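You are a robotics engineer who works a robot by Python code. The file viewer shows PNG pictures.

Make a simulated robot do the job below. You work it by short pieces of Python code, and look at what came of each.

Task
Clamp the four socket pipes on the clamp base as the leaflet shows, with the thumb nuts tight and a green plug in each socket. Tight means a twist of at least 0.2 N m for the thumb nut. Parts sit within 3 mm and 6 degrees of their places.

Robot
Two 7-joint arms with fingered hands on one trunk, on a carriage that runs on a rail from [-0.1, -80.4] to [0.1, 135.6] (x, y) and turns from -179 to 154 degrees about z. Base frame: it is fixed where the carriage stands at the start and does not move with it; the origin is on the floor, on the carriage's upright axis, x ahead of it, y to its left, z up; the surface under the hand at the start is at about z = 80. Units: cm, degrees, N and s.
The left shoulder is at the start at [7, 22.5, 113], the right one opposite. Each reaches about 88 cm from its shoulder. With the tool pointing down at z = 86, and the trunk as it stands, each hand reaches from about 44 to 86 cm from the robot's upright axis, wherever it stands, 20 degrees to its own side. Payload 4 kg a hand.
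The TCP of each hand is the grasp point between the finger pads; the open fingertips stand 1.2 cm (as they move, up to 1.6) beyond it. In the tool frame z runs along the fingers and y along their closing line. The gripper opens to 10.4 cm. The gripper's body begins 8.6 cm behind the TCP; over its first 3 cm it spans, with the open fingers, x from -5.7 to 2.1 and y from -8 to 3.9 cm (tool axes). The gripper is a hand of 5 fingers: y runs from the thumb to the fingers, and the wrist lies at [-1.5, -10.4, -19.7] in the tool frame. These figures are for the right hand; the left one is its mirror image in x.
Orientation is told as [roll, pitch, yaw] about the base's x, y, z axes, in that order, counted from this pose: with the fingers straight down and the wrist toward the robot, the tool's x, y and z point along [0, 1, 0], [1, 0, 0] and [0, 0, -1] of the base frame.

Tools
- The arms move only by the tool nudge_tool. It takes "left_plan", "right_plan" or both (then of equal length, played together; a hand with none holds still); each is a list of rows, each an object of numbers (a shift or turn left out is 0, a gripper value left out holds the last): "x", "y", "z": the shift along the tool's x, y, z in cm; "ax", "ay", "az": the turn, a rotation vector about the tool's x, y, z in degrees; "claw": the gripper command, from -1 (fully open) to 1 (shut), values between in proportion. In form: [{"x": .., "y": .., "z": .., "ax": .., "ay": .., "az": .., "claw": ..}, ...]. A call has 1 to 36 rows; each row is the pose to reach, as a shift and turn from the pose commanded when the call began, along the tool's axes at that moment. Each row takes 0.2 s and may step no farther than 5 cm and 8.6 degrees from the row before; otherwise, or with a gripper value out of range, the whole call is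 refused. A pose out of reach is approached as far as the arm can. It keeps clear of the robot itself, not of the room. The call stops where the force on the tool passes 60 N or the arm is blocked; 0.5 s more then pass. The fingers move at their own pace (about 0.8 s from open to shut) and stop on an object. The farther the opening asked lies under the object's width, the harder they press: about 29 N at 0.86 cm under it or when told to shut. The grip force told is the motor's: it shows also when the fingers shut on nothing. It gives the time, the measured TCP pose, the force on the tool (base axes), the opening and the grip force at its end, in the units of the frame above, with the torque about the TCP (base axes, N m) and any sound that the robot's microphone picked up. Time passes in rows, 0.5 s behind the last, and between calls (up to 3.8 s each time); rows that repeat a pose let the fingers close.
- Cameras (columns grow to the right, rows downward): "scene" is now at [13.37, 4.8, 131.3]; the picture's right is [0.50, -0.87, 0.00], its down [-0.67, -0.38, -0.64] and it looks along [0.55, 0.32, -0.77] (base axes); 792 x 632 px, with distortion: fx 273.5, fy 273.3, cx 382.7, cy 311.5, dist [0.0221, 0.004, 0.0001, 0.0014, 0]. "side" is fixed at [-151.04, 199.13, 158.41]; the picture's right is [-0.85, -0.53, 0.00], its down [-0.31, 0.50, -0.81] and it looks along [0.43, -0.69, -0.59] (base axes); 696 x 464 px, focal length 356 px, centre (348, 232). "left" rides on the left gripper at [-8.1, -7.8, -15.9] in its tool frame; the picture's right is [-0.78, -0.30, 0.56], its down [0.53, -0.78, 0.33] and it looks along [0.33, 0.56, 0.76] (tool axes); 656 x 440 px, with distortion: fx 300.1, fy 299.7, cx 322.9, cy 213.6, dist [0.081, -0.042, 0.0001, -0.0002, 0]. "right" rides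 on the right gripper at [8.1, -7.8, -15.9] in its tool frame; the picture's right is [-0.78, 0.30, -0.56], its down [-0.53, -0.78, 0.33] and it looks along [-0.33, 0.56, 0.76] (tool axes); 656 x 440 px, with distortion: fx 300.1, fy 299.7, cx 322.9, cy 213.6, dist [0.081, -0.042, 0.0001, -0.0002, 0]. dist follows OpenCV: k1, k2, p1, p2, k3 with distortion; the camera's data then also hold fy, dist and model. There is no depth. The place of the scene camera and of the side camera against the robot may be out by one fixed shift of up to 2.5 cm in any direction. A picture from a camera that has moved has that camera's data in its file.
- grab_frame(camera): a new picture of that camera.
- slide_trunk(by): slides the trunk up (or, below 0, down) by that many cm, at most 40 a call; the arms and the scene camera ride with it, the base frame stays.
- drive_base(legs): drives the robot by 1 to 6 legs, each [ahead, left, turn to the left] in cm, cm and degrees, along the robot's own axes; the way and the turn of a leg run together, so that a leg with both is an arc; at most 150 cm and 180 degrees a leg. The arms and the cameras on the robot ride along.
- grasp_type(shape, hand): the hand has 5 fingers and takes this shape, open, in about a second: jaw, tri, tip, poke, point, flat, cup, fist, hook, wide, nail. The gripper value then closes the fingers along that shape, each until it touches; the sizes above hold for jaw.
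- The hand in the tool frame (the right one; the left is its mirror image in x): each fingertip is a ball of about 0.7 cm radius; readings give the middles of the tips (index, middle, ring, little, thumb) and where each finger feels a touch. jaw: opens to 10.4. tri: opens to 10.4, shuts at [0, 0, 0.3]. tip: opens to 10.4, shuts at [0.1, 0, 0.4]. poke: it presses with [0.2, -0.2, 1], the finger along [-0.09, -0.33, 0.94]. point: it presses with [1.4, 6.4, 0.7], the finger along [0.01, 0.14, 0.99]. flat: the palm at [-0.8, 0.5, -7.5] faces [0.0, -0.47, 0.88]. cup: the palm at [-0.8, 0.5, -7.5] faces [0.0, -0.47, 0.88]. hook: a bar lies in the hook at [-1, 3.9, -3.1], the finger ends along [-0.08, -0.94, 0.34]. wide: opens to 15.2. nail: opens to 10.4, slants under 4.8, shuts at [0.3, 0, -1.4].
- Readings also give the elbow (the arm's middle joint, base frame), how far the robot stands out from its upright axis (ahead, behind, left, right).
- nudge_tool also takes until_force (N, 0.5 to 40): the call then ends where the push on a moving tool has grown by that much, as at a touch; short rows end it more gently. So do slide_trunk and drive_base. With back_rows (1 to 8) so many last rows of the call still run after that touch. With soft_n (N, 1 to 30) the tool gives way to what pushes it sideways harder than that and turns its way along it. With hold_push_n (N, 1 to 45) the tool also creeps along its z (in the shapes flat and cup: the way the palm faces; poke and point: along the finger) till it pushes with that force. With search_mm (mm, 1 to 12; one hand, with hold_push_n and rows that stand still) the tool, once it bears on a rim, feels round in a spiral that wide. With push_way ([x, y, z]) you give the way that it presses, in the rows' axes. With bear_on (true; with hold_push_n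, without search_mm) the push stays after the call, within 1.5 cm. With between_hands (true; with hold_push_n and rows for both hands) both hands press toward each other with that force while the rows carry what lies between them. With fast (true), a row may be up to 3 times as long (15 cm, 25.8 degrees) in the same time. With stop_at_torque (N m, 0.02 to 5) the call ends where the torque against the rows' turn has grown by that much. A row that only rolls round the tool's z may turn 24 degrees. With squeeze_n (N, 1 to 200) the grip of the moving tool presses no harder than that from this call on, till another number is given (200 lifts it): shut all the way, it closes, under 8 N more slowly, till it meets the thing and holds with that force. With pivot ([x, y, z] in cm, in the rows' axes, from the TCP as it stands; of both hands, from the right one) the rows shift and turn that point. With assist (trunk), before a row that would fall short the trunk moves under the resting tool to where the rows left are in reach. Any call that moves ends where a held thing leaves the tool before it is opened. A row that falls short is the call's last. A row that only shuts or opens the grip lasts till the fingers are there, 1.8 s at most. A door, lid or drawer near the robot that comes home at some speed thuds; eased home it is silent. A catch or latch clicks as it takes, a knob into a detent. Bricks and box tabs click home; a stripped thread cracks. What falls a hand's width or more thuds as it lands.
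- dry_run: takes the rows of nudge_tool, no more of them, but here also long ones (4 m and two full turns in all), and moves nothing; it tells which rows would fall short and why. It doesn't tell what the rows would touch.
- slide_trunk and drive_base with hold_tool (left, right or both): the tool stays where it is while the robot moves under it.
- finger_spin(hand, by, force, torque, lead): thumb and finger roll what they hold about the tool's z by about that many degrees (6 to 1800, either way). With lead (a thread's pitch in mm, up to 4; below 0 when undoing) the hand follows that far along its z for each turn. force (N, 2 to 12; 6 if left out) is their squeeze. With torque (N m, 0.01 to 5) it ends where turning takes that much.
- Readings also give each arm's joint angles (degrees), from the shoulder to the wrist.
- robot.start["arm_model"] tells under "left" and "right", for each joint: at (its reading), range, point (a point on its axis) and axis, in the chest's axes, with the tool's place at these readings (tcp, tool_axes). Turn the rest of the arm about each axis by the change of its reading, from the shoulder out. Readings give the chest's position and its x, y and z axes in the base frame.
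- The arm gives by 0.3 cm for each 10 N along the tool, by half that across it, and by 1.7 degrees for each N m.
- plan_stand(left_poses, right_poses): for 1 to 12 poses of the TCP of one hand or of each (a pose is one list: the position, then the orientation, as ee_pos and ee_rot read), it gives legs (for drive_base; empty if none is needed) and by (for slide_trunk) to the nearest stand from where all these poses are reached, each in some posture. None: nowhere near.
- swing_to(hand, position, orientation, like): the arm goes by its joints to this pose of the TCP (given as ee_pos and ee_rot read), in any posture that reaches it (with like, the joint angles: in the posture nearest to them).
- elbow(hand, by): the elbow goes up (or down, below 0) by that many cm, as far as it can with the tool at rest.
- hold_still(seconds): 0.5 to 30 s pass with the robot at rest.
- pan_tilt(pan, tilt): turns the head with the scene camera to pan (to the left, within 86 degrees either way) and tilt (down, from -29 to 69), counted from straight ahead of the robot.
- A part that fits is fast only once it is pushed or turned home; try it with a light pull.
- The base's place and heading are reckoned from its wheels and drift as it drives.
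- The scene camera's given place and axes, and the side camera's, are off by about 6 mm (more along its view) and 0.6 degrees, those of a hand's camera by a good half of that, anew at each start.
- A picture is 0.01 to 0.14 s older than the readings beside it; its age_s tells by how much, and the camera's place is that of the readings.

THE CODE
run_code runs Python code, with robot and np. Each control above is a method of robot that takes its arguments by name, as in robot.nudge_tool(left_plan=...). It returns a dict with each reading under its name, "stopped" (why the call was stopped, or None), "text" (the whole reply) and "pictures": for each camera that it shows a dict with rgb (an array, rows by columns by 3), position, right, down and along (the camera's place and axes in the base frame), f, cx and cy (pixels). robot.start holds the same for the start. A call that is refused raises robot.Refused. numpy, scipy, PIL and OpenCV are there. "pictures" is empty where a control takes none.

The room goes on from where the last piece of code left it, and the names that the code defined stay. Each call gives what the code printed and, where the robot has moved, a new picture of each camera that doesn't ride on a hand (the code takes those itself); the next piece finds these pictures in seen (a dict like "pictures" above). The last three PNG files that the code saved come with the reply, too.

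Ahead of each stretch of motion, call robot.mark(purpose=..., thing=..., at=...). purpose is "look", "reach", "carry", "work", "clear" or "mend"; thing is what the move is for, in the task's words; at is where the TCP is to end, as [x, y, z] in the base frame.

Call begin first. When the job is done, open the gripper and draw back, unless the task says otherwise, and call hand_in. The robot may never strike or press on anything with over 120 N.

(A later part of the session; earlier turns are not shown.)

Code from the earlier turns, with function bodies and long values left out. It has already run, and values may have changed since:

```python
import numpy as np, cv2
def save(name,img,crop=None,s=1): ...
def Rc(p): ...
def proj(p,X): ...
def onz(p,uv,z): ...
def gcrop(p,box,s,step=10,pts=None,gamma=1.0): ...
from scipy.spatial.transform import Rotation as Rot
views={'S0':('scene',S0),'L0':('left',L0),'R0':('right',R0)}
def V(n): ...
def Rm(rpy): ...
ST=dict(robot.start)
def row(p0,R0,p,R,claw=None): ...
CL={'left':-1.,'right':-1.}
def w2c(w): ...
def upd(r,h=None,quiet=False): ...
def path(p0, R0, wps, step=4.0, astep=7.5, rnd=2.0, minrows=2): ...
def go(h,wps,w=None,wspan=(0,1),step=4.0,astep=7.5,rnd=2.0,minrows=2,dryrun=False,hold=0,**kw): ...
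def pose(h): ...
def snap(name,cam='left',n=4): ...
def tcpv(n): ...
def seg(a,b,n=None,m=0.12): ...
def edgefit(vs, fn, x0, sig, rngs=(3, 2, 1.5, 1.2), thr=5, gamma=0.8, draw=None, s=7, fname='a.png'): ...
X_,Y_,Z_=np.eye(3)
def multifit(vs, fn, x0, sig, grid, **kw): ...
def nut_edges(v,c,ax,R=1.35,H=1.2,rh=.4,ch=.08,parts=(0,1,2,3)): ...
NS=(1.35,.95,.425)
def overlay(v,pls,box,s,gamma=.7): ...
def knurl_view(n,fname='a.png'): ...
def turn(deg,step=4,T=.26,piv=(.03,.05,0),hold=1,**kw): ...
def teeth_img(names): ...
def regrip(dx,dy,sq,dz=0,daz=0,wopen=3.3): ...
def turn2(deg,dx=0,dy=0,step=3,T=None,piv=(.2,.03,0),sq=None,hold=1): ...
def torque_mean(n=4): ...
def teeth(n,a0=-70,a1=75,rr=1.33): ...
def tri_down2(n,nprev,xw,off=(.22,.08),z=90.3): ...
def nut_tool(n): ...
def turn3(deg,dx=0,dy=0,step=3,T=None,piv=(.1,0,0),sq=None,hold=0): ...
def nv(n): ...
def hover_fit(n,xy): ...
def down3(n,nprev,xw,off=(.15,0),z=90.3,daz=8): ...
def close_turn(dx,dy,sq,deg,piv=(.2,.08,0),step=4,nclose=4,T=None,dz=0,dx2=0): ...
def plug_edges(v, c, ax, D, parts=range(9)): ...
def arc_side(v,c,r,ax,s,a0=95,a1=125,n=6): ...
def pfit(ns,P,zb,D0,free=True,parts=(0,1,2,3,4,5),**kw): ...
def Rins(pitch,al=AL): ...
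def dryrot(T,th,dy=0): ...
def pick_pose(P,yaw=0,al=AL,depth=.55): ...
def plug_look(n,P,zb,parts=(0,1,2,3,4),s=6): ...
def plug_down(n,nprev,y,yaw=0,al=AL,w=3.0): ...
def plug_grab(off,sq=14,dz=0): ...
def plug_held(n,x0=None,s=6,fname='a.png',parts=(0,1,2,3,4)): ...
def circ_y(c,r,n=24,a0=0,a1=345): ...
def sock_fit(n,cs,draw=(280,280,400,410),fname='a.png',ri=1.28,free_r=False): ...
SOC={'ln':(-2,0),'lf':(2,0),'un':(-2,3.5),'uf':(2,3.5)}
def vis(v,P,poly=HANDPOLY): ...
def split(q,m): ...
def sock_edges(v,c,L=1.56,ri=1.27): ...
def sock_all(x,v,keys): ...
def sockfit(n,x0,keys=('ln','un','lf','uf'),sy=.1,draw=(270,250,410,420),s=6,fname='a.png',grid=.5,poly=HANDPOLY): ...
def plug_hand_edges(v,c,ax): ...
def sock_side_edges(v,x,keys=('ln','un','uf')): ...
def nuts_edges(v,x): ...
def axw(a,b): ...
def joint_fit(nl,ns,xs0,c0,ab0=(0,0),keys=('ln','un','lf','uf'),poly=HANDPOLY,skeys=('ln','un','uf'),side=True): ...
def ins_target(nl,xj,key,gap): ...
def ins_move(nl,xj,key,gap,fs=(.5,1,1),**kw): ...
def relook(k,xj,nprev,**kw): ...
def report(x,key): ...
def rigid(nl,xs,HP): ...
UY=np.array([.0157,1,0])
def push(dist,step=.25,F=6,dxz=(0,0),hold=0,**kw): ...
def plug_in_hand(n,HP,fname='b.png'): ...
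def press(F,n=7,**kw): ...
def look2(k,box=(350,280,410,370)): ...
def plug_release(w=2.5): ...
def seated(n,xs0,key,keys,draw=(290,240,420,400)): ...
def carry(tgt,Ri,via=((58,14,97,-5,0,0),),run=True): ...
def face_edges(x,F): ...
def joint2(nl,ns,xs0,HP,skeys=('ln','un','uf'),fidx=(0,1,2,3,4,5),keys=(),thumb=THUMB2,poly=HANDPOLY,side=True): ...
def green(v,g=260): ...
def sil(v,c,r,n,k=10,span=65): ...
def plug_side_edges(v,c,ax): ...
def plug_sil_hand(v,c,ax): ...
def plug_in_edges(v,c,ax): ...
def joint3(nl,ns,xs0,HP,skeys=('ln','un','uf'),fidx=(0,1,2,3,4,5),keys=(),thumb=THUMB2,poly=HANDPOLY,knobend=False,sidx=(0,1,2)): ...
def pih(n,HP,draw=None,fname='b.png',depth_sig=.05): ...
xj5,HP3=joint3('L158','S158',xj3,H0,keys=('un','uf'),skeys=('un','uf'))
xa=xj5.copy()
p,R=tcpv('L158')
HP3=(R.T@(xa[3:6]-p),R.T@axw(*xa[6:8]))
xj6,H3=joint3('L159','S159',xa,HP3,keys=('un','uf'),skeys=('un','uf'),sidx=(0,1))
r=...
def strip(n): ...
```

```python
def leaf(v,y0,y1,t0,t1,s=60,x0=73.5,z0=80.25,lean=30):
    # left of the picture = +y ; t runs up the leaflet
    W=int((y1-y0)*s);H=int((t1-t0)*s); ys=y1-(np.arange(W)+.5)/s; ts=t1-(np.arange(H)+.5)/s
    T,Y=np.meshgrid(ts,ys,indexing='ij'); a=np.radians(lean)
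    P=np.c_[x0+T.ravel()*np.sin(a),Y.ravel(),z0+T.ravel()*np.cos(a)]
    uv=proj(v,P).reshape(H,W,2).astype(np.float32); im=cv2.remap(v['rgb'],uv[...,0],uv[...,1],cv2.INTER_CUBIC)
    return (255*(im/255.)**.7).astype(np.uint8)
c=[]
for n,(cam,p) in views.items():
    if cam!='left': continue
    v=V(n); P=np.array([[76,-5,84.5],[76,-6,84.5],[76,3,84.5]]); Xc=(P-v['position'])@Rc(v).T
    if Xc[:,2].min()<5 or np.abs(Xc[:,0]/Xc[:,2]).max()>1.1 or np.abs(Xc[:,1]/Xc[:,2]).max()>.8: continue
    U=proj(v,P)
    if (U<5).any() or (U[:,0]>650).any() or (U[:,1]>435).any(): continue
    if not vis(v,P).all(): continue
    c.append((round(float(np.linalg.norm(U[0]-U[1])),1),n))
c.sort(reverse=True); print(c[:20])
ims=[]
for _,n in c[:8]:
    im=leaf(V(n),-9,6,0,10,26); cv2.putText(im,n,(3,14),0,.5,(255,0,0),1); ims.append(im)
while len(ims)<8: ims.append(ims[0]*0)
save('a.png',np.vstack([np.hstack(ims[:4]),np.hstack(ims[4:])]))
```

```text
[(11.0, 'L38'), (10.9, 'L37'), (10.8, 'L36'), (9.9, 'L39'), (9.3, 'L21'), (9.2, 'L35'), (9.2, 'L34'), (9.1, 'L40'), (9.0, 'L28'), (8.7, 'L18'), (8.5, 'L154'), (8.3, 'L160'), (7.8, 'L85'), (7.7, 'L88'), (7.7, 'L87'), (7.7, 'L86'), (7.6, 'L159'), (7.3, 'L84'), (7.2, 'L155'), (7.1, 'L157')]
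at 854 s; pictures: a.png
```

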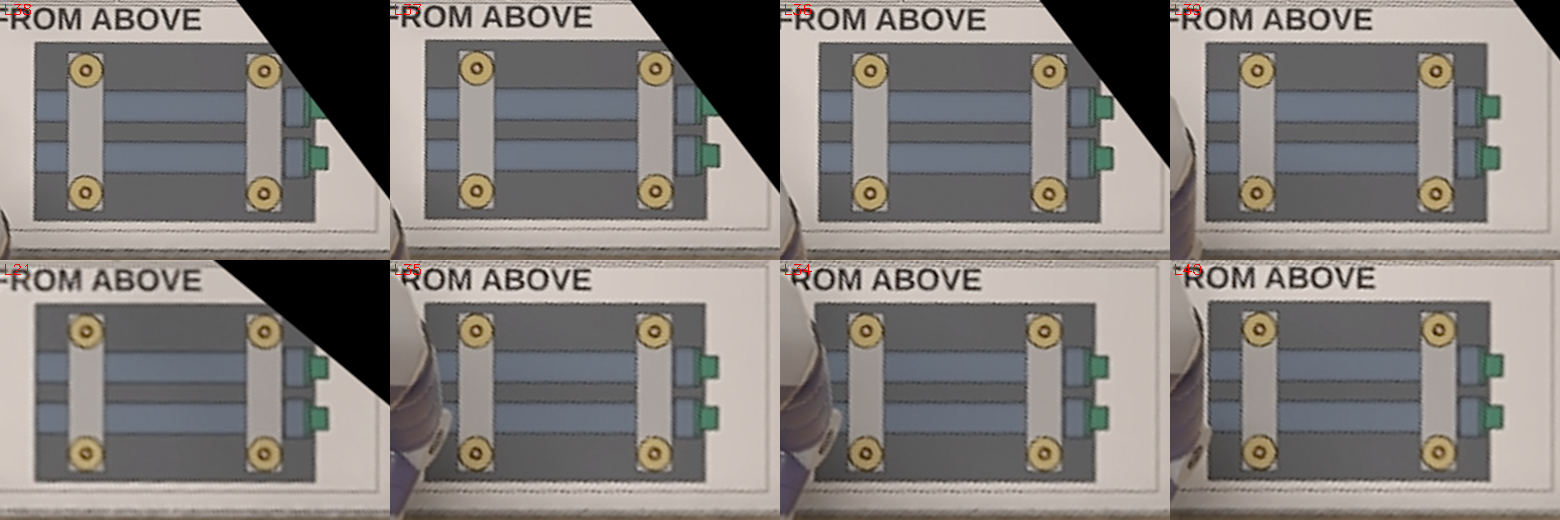

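```python
S_=120
ref=leaf(V('L39'),-8,5.5,1,9,S_); acc=[];
g=lambda im:cv2.GaussianBlur(cv2.cvtColor(im,cv2.COLOR_RGB2GRAY).astype(np.float32),(0,0),3)
for n in('L39','L36','L37','L38','L35','L34','L40'):
    im=leaf(V(n),-8,5.5,1,9,S_); M=np.eye(3,dtype=np.float32)
    mask=np.zeros(ref.shape[:2],np.uint8); mask[:,:]=255; mask[im.sum(2)<10]=0; mask=cv2.erode(mask,np.ones((31,31),np.uint8)); mask[:,:150]=0
    try:
        cv2.findTransformECC(g(ref),g(im),M,cv2.MOTION_HOMOGRAPHY,(3,100,1e-6),mask,1)
        w=cv2.warpPerspective(im,M,ref.shape[1::-1],flags=cv2.INTER_CUBIC|cv2.WARP_INVERSE_MAP).astype(np.float32)
        m=cv2.warpPerspective(cv2.erode((im.sum(2)>=10).astype(np.uint8),np.ones((31,31),np.uint8)),M,ref.shape[1::-1],flags=cv2.WARP_INVERSE_MAP)
        acc.append((w,m.astype(np.float32)))
    except Exception as e: print(n,'fail')
A=sum(w*m[...,None] for w,m in acc)/np.maximum(sum(m for w,m in acc),1e-3)[...,None]; A=A.astype(np.uint8)
save('a.png',gcrop(A,(0,0,A.shape[1],A.shape[0]),1,step=100)); save('b.png',gcrop(A,(1000,100,1500,720),2,step=50))
```

```text
at 854 s; pictures: a.png, b.png
```

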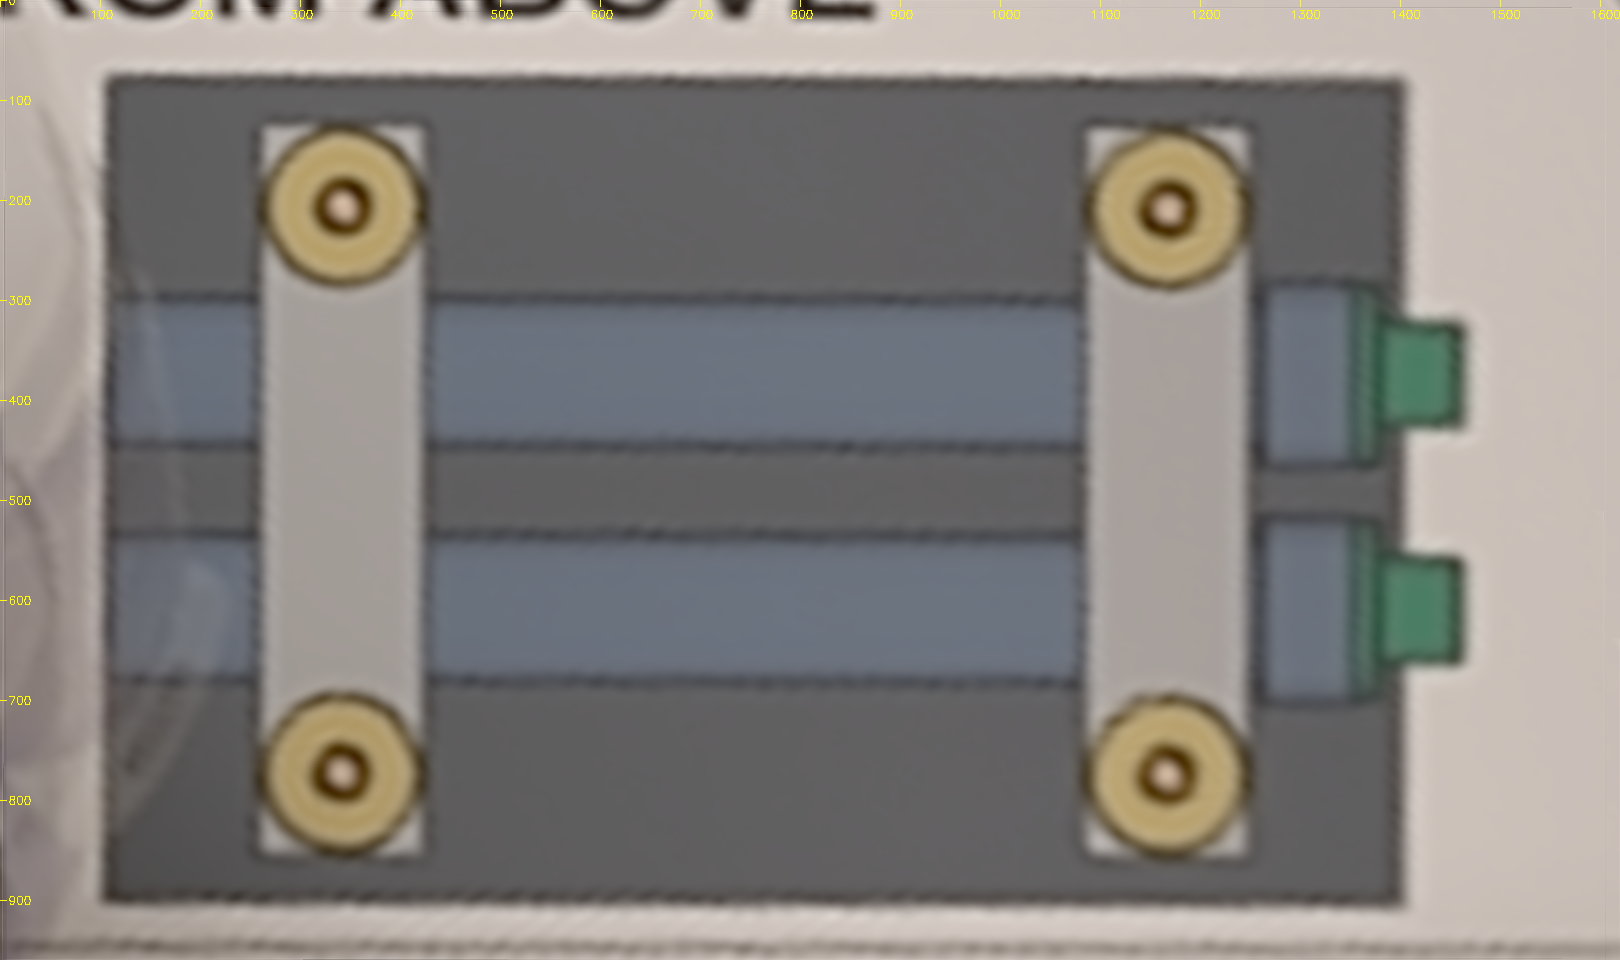

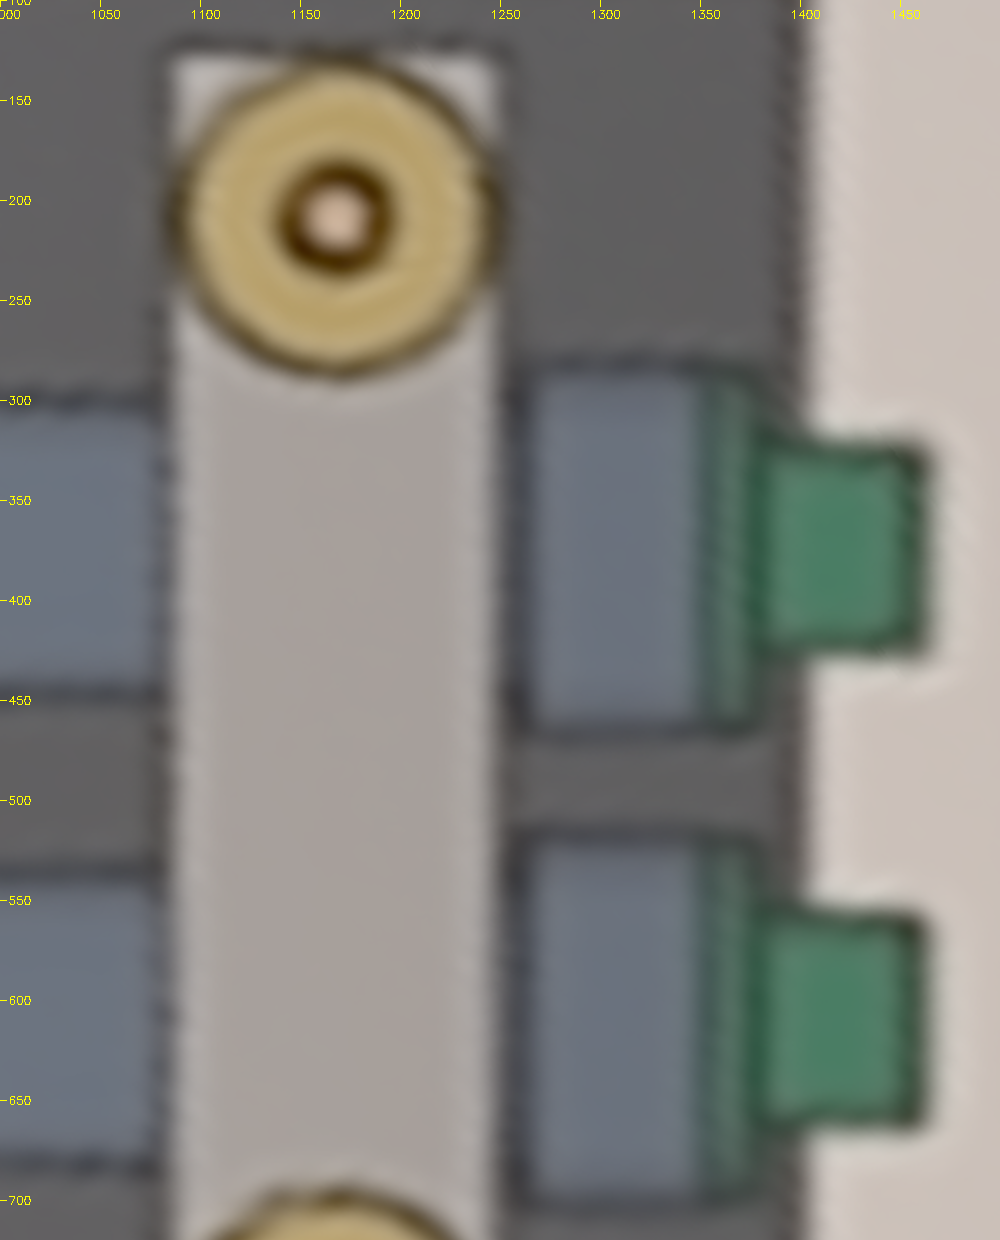

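```python
def asm_fit(ns,draw=True):
    s=V(ns)
    def nuts(x):
        Rz=Rot.from_euler('z',x[3],degrees=True).as_matrix()
        return [np.array(x[:3])+Rz@[sx,sy,0] for sx in(-4.8,4.8) for sy in(0,13.95)]
    x=multifit([s],lambda x:[[q for c in nuts(x) for q in nut_edges(s,c,Z_,*NS)]],[47.8,-2.9,90.55,-.9],[.5,.5,.3,1],[(0,np.arange(-.6,.61,.1)),(1,np.arange(-.6,.61,.1))],thr=3)
    Rz=Rot.from_euler('z',x[3],degrees=True).as_matrix(); return s,x[:3],Rz
def pipe_pos(ns,plugs,fname='a.png'):
    s,o,Rz=asm_fit(ns); T=lambda q:o+Rz@np.array(q); ay=Rz@Y_; sg=green(s); pts=[];pg=[]
    for k,(dx,dz) in SOC.items():
        dx=dx*1.97/2; z=dz-7.02
        if k in('un','uf'):
            fn=lambda t:[[sil(s,T([dx,17.91+t[0],z]),1.24,ay,12,60)]]
            t=edgefit([s],fn,[0.],[.5],rngs=(2.5,1.5,1.2),thr=2); pts+=fn(t)[0]; print(k,'tail off %.2f'%t[0])
        if k in plugs:
            fn=lambda t:[[sil(s,T([dx,-4.96+t[0],z]),.88,-ay,10,55)]]
            t=edgefit([sg],fn,[0.],[.5],rngs=(2.5,1.5,1.2),thr=2); pg+=fn(t)[0]; print(k,'knob off %.2f'%t[0])
    save(fname,overlay(s,[pts,pg or pts],(262,284,396,362),10))
import io,contextlib
def quiet(f,*a,**k):
    b=io.StringIO()
    with contextlib.redirect_stdout(b): r=f(*a,**k)
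    print([l for l in b.getvalue().split('\n') if l and not l.startswith('fit')]); return r
for n,pl in(('S145',()),('S155',('ln','lf')),('S158',('ln','lf')),('S160b',('ln','lf'))):
    print(n); quiet(pipe_pos,n,pl)
```

```text
S145
['un tail off -0.01', 'uf tail off 0.03']
S155
['ln knob off 0.14', 'lf knob off 0.21', 'un tail off -0.02', 'uf tail off 0.03']
S158
['ln knob off 0.12', 'lf knob off 0.27', 'un tail off -0.02', 'uf tail off 0.01']
S160b
['ln knob off 0.12', 'lf knob off 0.29', 'un tail off -0.04', 'uf tail off 0.28']
at 854 s; pictures: a.png
```

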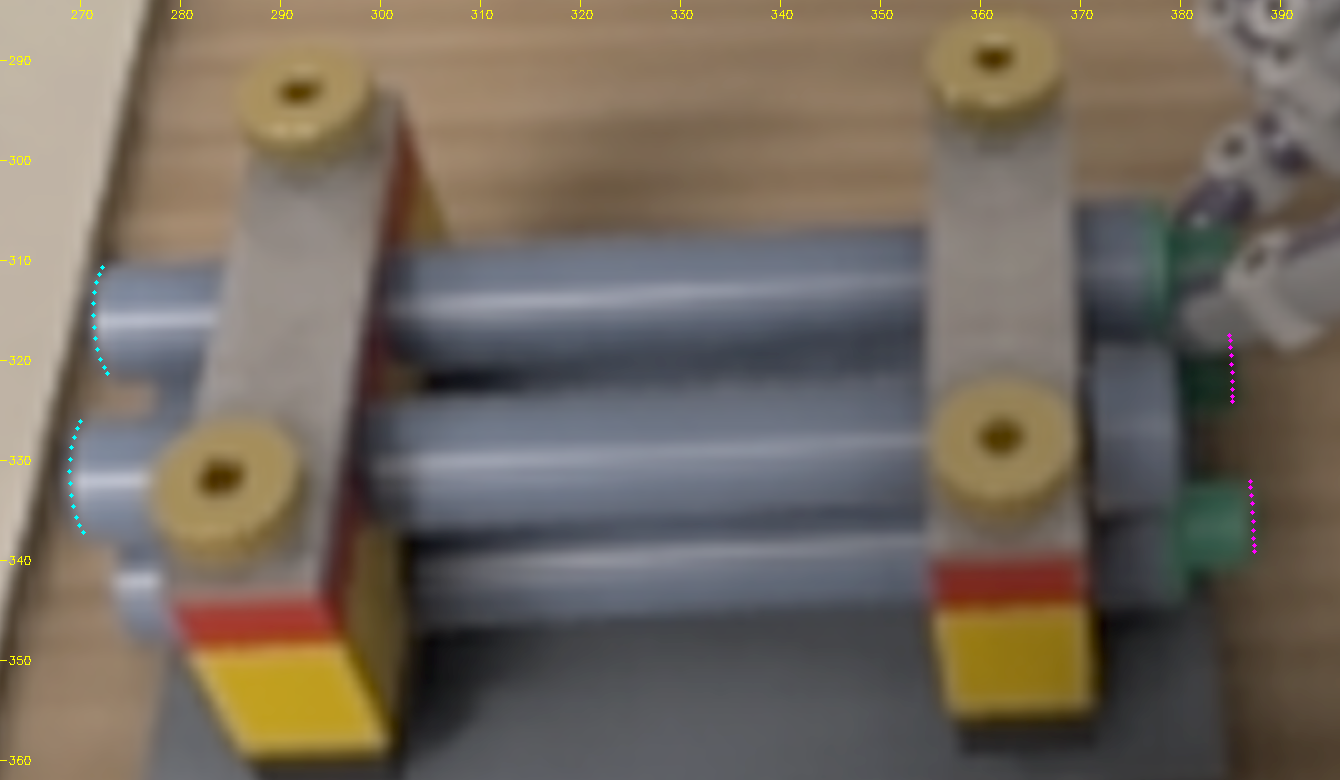

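```python
robot.mark(purpose='mend',thing='socket pipe (upper far)',at=[49.8,-7.75,87.15])
def pull(d,n=3,dz=0,dx=0):
    p0,R0=pose('left'); rows=[row(p0,R0,p0+(-UY*d+[dx,0,dz])*(i+1)/n,R0) for i in range(n)]
    r=upd(robot.nudge_tool(left_plan=rows),'left'); print([l for l in r['text'].split('\n') if 'heard' in l],r.get('left_touch')); return r
r=pull(.55,dz=-.05)
snap('S161','scene',10); quiet(pipe_pos,'S161',('ln',))
```

```text
t 855.3 stop: None | pos [49.89, -7.18, 87.21] rot [48.4, 10.0, -4.8] F [-2.1, 0.1, -1.7] T [-0.02, 0.0, 0.06] w 1.25 grip 14.3
[] [[-0.11, 0.89, 0.42], None, None, None, [-0.03, -1.15, 0.62]]
['ln knob off 0.14', 'un tail off -0.02', 'uf tail off 0.20']
at 855 s; pictures: scene, side, a.png
```

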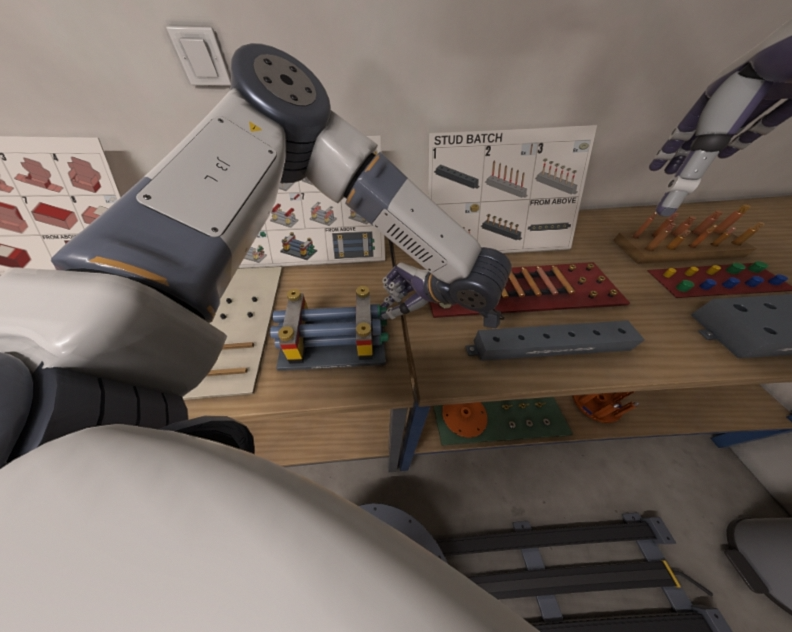

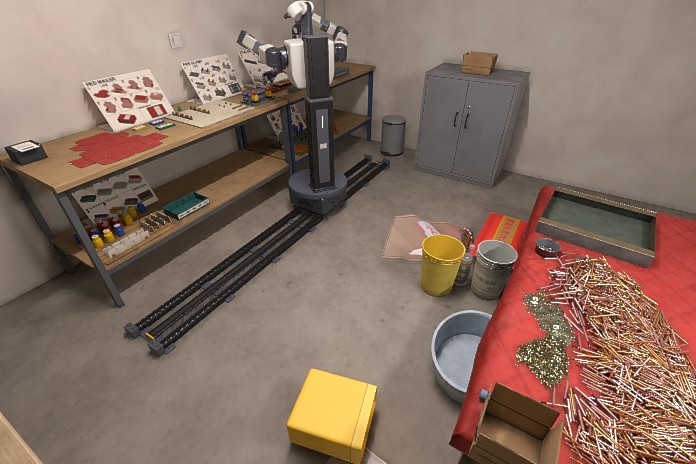

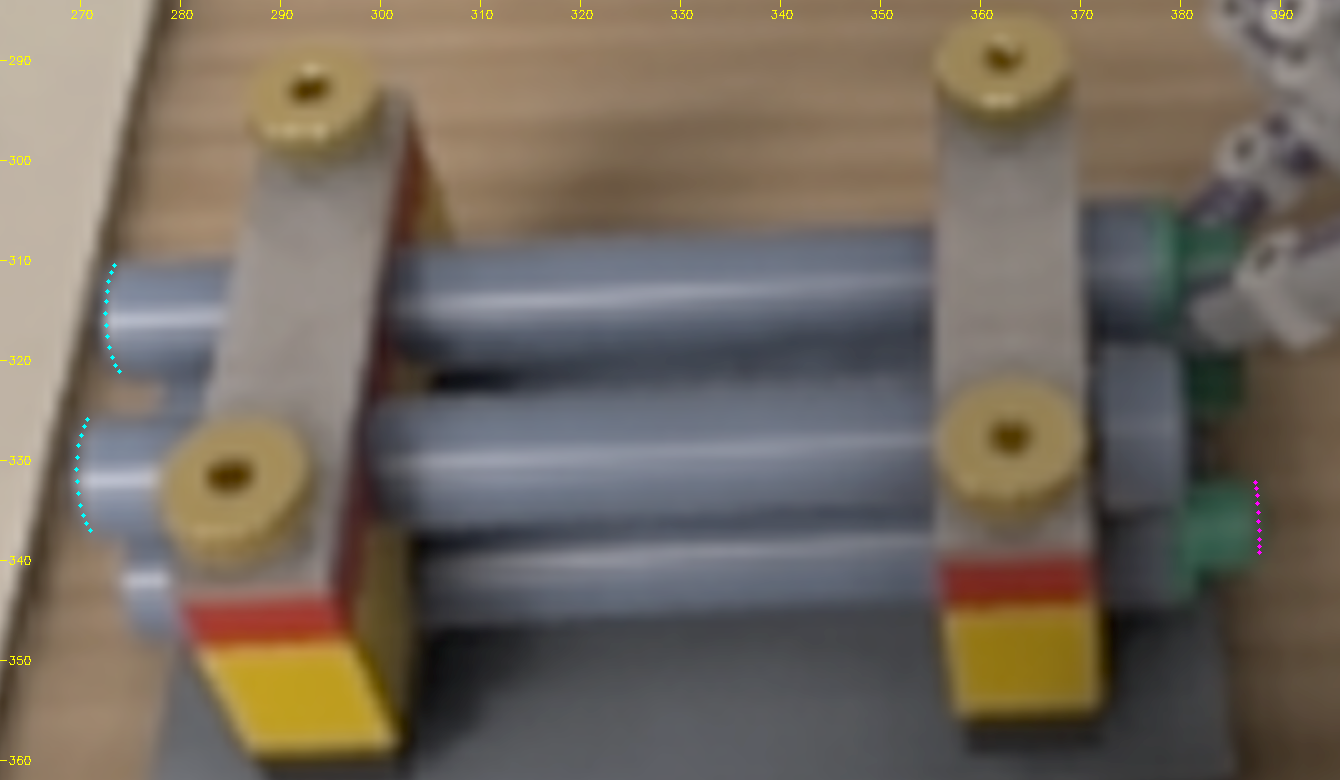

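```python
r=pull(.3,n=2,dz=-.03,dx=-.05)
snap('S162','scene',10); quiet(pipe_pos,'S162',('ln',))
```

```text
t 856.0 stop: None | pos [49.78, -7.54, 87.01] rot [48.4, 9.9, -4.8] F [0.2, -0.3, -0.8] T [0.01, -0.01, 0.11] w 1.24 grip 14.2
[] [[-0.07, 0.75, 0.34], None, None, None, [0.11, -1.21, 0.6]]
['ln knob off 0.16', 'un tail off -0.03', 'uf tail off -0.10']
at 856 s; pictures: scene, side, a.png
```

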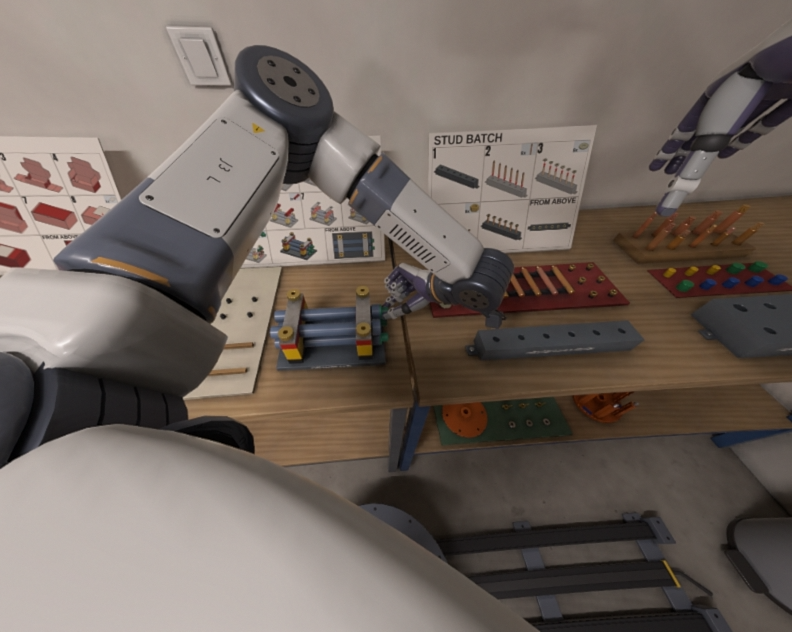

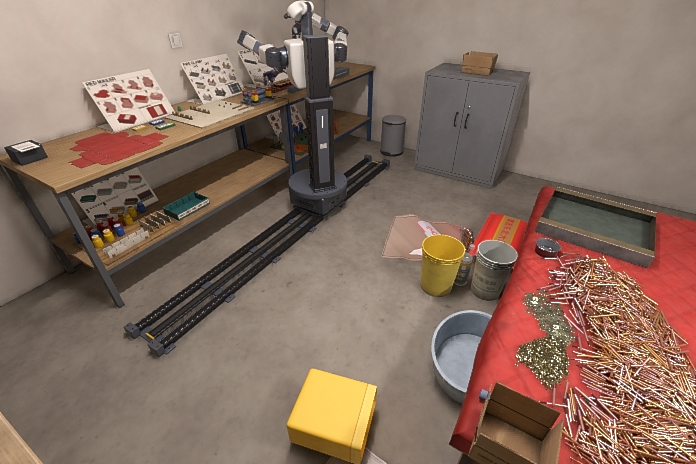

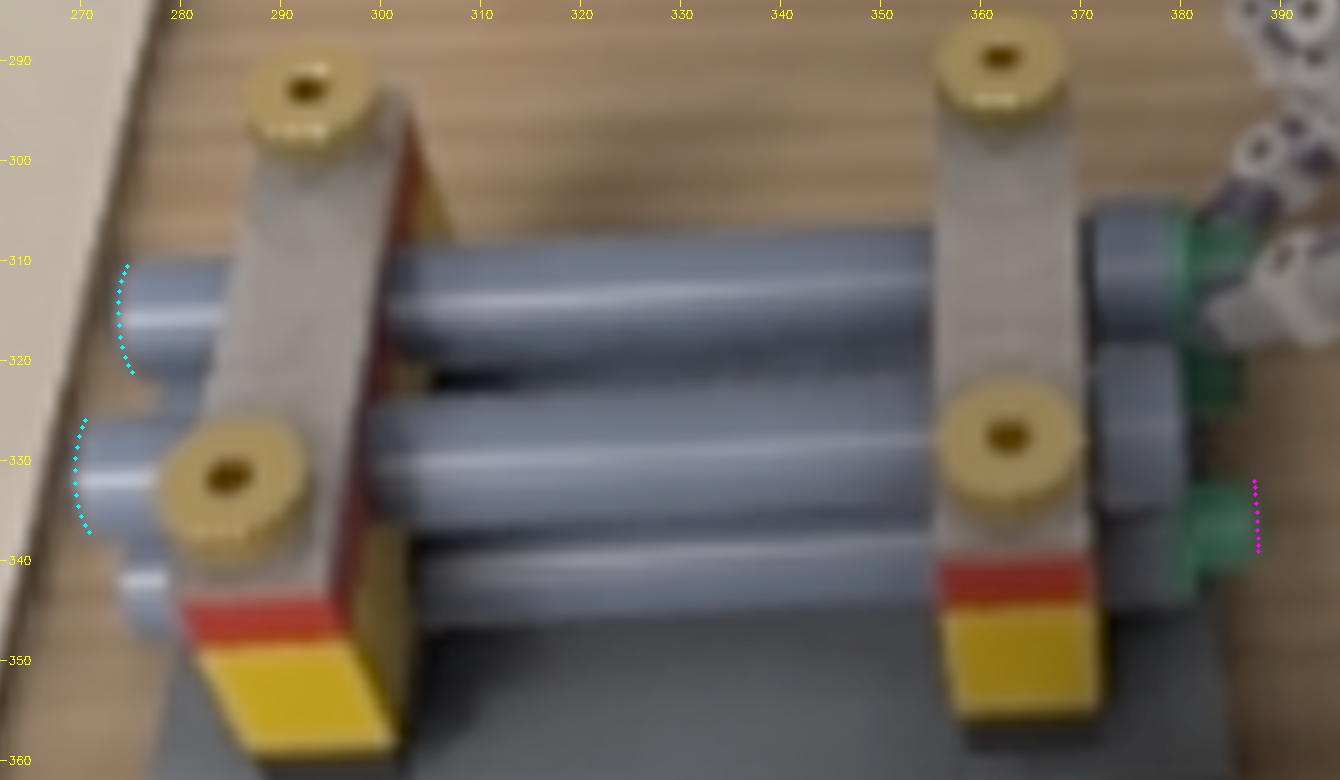

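```python
def plug_release2(w=2.5):
    p0,R0=pose('left')
    rows=[row(p0,R0,p0+d,R0,w2c(w)) for d in(UY*0,UY*0,-UY*.5,-UY*1.5+[0,0,.3],-UY*2.6+[0,0,1.5],-UY*3.2+[0,0,4])]
    r=upd(robot.nudge_tool(left_plan=rows),'left'); CL['left']=w2c(w)
    print([l for l in r['text'].split('\n') if 'heard' in l]); return r
robot.mark(purpose='clear',thing='green plug',at=[49.7,-10.7,91])
r=plug_release2()
snap('S163','scene',10); snap('L163',n=8); quiet(pipe_pos,'S163',('ln','lf','uf'))
save('b.png',gcrop(V('L163'),(290,200,490,420),4,gamma=.55))
```

```text
t 858.4 stop: None | pos [49.71, -10.86, 91.25] rot [48.3, 10.0, -4.9] F [0.0, -0.2, 0.6] T [-0.02, -0.01, 0.0] w 2.41 grip 0.1
[]
['ln knob off 0.14', 'lf knob off 0.23', 'un tail off -0.00', 'uf tail off -0.06', 'uf knob off -0.11']
at 858 s; pictures: scene, side, a.png, b.png
```

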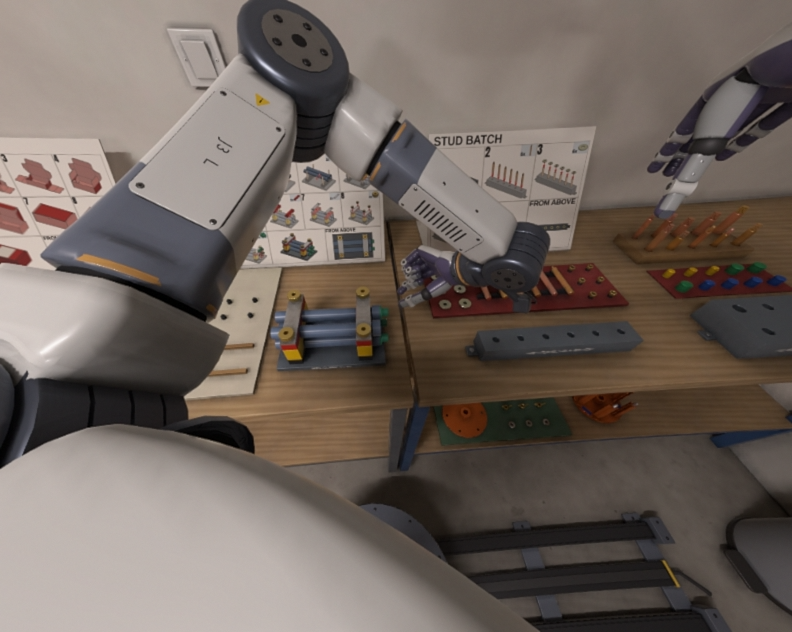

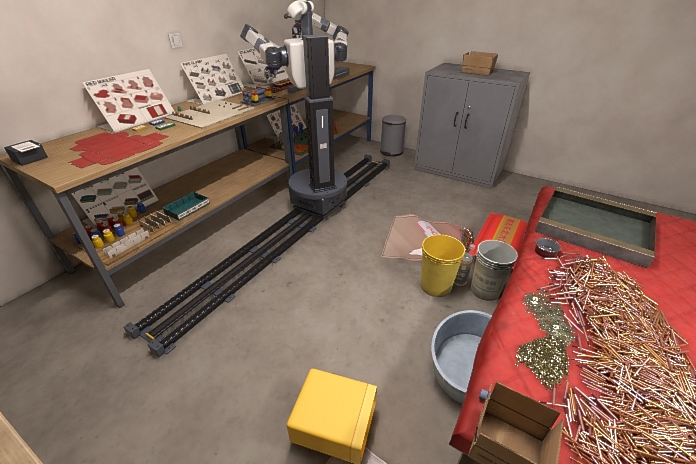

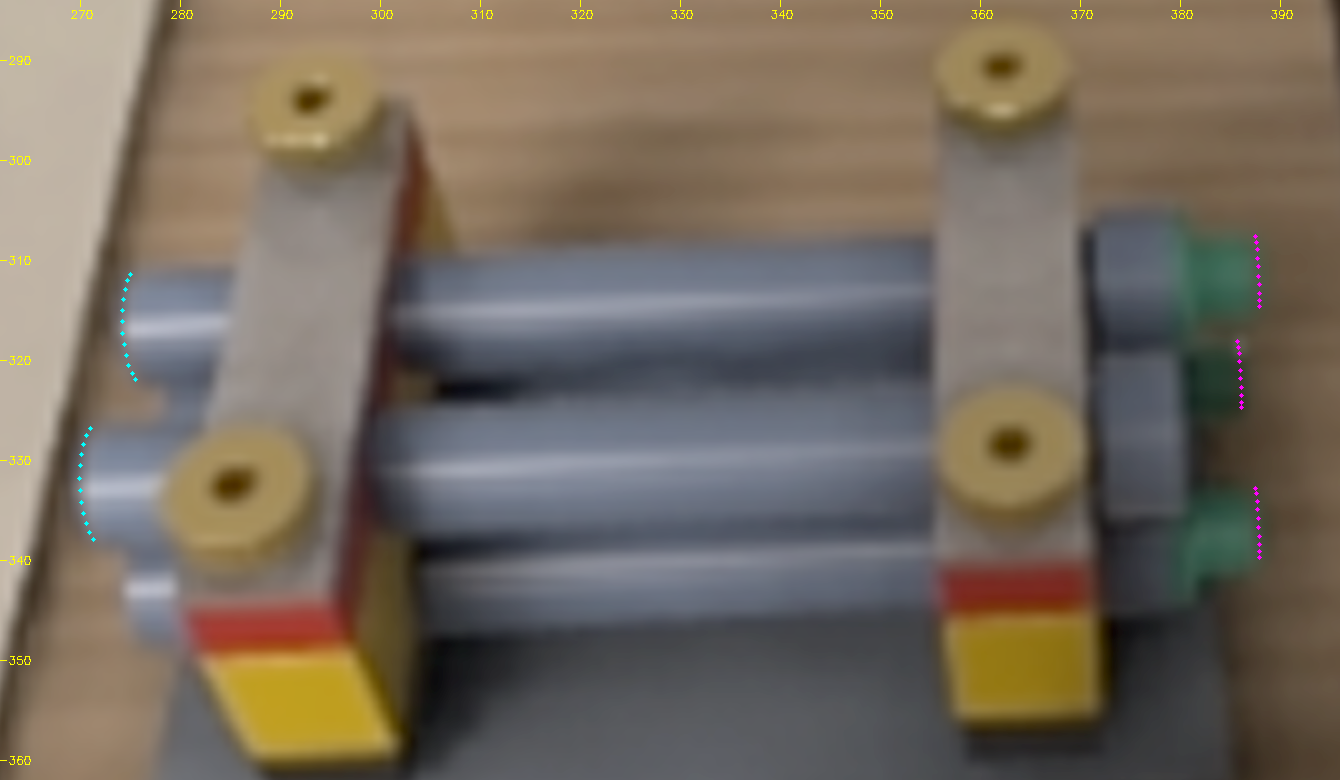

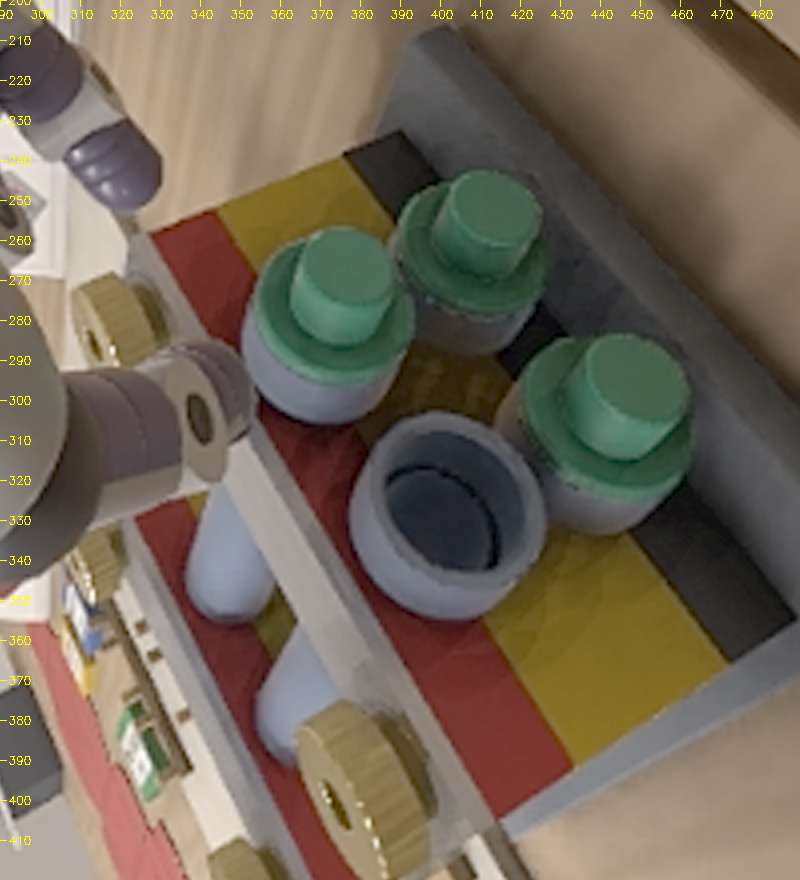

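```python
c=[]
for n,(cam,p) in views.items():
    v=V(n); P=np.array([[73.5,54,80.3],[78,54,88],[78.5,49,83]]); Xc=(P-v['position'])@Rc(v).T
    if Xc[:,2].min()<5 or np.abs(Xc[:,0]/Xc[:,2]).max()>1.3 or np.abs(Xc[:,1]/Xc[:,2]).max()>1: continue
    U=proj(v,P)
    if cam!='left' or (U<5).any() or (U[:,0]>650).any() or (U[:,1]>435).any() or not vis(v,P).all(): continue
    c.append((round(float(Xc[0,2]),1),n))
print(sorted(c))
E=[seg((73.5,54,80.25),(73.5+12,54,80.25+20.8),20),seg((73.5,54,80.25),(73.5,64,80.25),10)]
ims=[overlay(V(n),[E],(0,0,656,440),1.2) for n in('L26','L17','L47')]
ims.append(cv2.resize(overlay(V('S107'),[E],(290,150,440,250),5.25),(ims[0].shape[1],ims[0].shape[0])))
save('a.png',np.vstack([np.hstack(ims[:2]),np.hstack(ims[2:])]))
```

```text
[(29.5, 'L141'), (34.1, 'Lr1'), (34.7, 'L17'), (35.6, 'L16'), (39.6, 'L2'), (39.6, 'L4'), (39.6, 'L5'), (42.0, 'L3'), (48.9, 'L1')]
at 858 s; pictures: a.png
```

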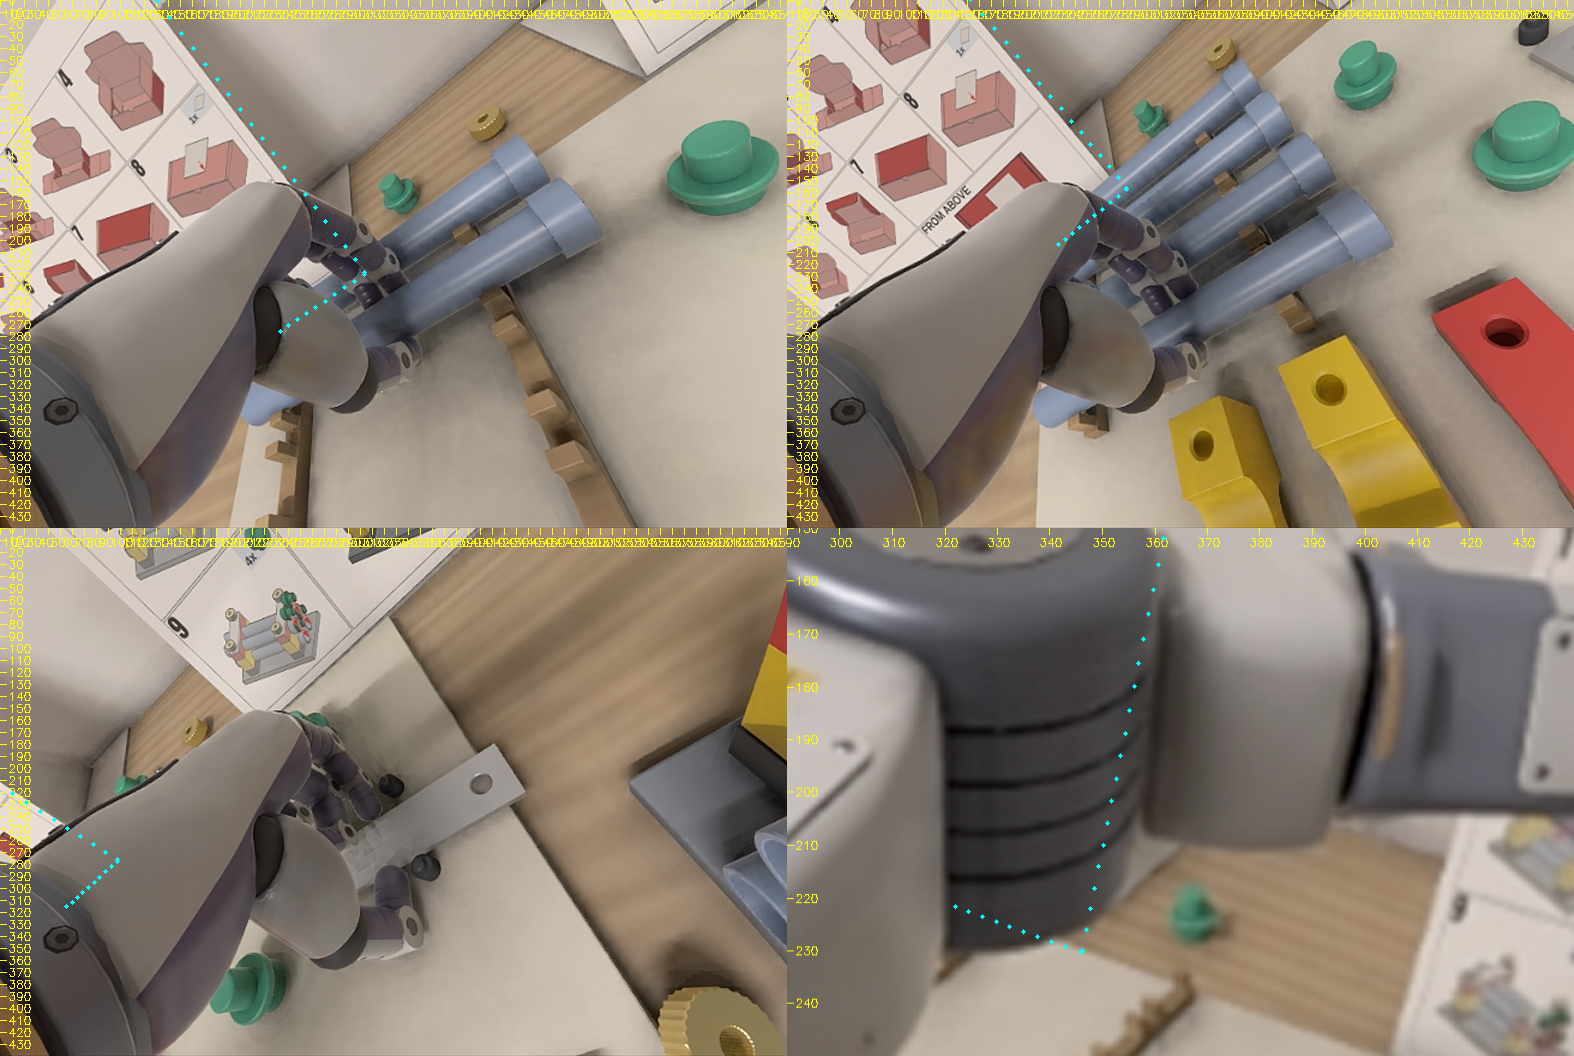

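```python
def ledge(x): 
    a=np.radians(x[2]); o=np.array([x[0],x[1],80.3]); d=np.array([np.sin(a),x[3],np.cos(a)]); return seg(o+d*4,o+d*16,14)
vs=[V(n) for n in('L26','L17','L16','Lr1','S141')]
xl=edgefit(vs,lambda x:[[ledge(x)]]*4+[[ledge(x),seg((x[0],x[1]+.5,80.3),(x[0],x[1]+6,80.3),8)]],[73.8,54.6,30,0],[.5,.8,1,.02],rngs=(6,4,2,1.5))
print(onz(V('S141'),[(346.5,223.5)],80.3), onz(V('S141'),[(366.8,231.5),(364.5,233)],[83.5,83.5]))
PF=np.array([78.45,49.0,83.15])
for al,yaw in((42,60),(42,75),(42,90),(35,60),(35,75),(35,90),(35,105)):
    pp,Rp=pick_pose(PF,yaw,al)
    W=[[51,-11,96,38,7,-3],[60,15,98,0,0,yaw*.45],(pp+[-3,-3,9],Rp),(pp+[0,0,3.2],Rp),(pp,Rp)]
    p0,R0=pose('left'); pts=path(p0,R0,[(t[0],t[1]) if isinstance(t,tuple) else (t[:3],Rm(t[3:])) for t in W],4.0,7.5,3,2)
    print(al,yaw,len(pts),robot.dry_run(left_plan=[row(p0,R0,p,R) for p,R,u in pts])['text'].split('\n')[0][:330])
```

```text
fit [75.35 55.25 29.55 -0.01] sd [0.07 0.03 0.65 0.  ] n 76 med px 0.15
[[75.61 55.17 80.3 ]] [[71.25 44.34 83.5 ]
 [70.26 44.52 83.5 ]]
42 60 22 every row is in reach
42 75 22 every row is in reach
42 90 23 every row is in reach
35 60 22 every row is in reach
35 75 22 every row is in reach
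35 90 23 every row is in reach
35 105 23 every row is in reach
at 858 s; pictures: scene, side
```

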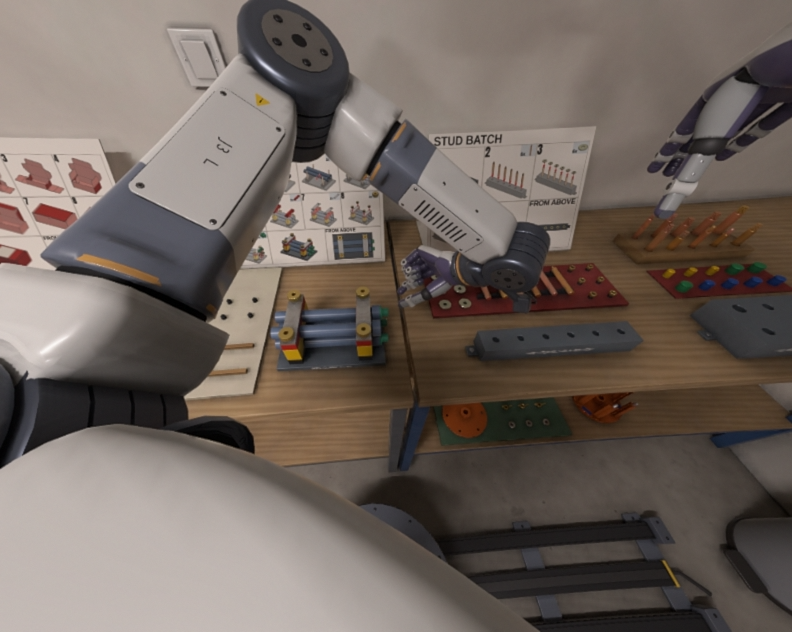

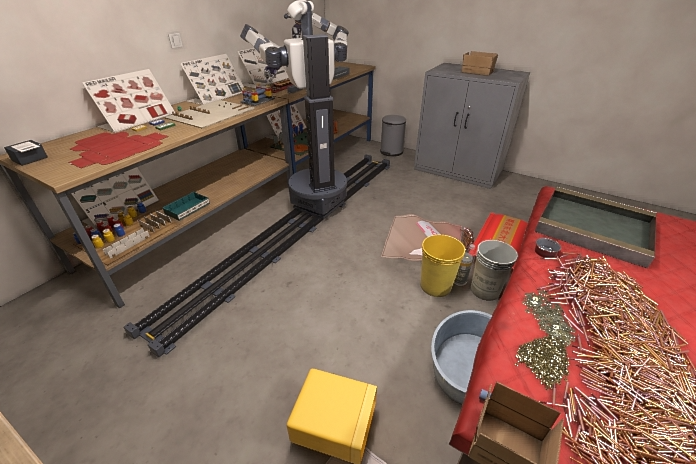

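```python
robot.mark(purpose='reach',thing='green plug',at=[78.3,49.0,82.8])
al4,yaw4=40,80
pp,Rp=pick_pose(PF,yaw4,al4)
W=[[51,-11,96.5,38,7,-3],[60,15,98,0,0,36],(pp+[-3,-3,9.5],Rp),(pp+[0,-.2,3.8],Rp)]
r=go('left',W,w=3.6,wspan=(0,.5),rnd=3,hold=1); print(ST['left_elbow'])
y=plug_look('L164',PF,80.25)
s=snap('S164','scene',4); u=proj(s,PF)[0]; save('b.png',gcrop(s,(u[0]-90,u[1]-80,u[0]+60,u[1]+50),6,gamma=.7)); save('c.png',V('L164')['rgb'],s=1.4)
```

```text
t 863.2 stop: None | pos [78.25, 48.79, 86.14] rot [-39.7, 0.1, 80.1] F [0.5, -1.2, 0.5] T [-0.01, -0.01, 0.01] w 3.33 grip 0.1
[31.33, 44.79, 104.64]
[78.28 48.66 86.32] [-39.64   0.18  80.05] [134.0, 111.7, -136.5, 79.9, 28.3, -54.9, 123.0]
fit [78.55 48.94 83.14] sd [0.01 0.01 0.03] n 51 med px 0.30
in tool [1.86 0.33 2.59]
at 863 s; pictures: scene, side, a.png, b.png, c.png
```

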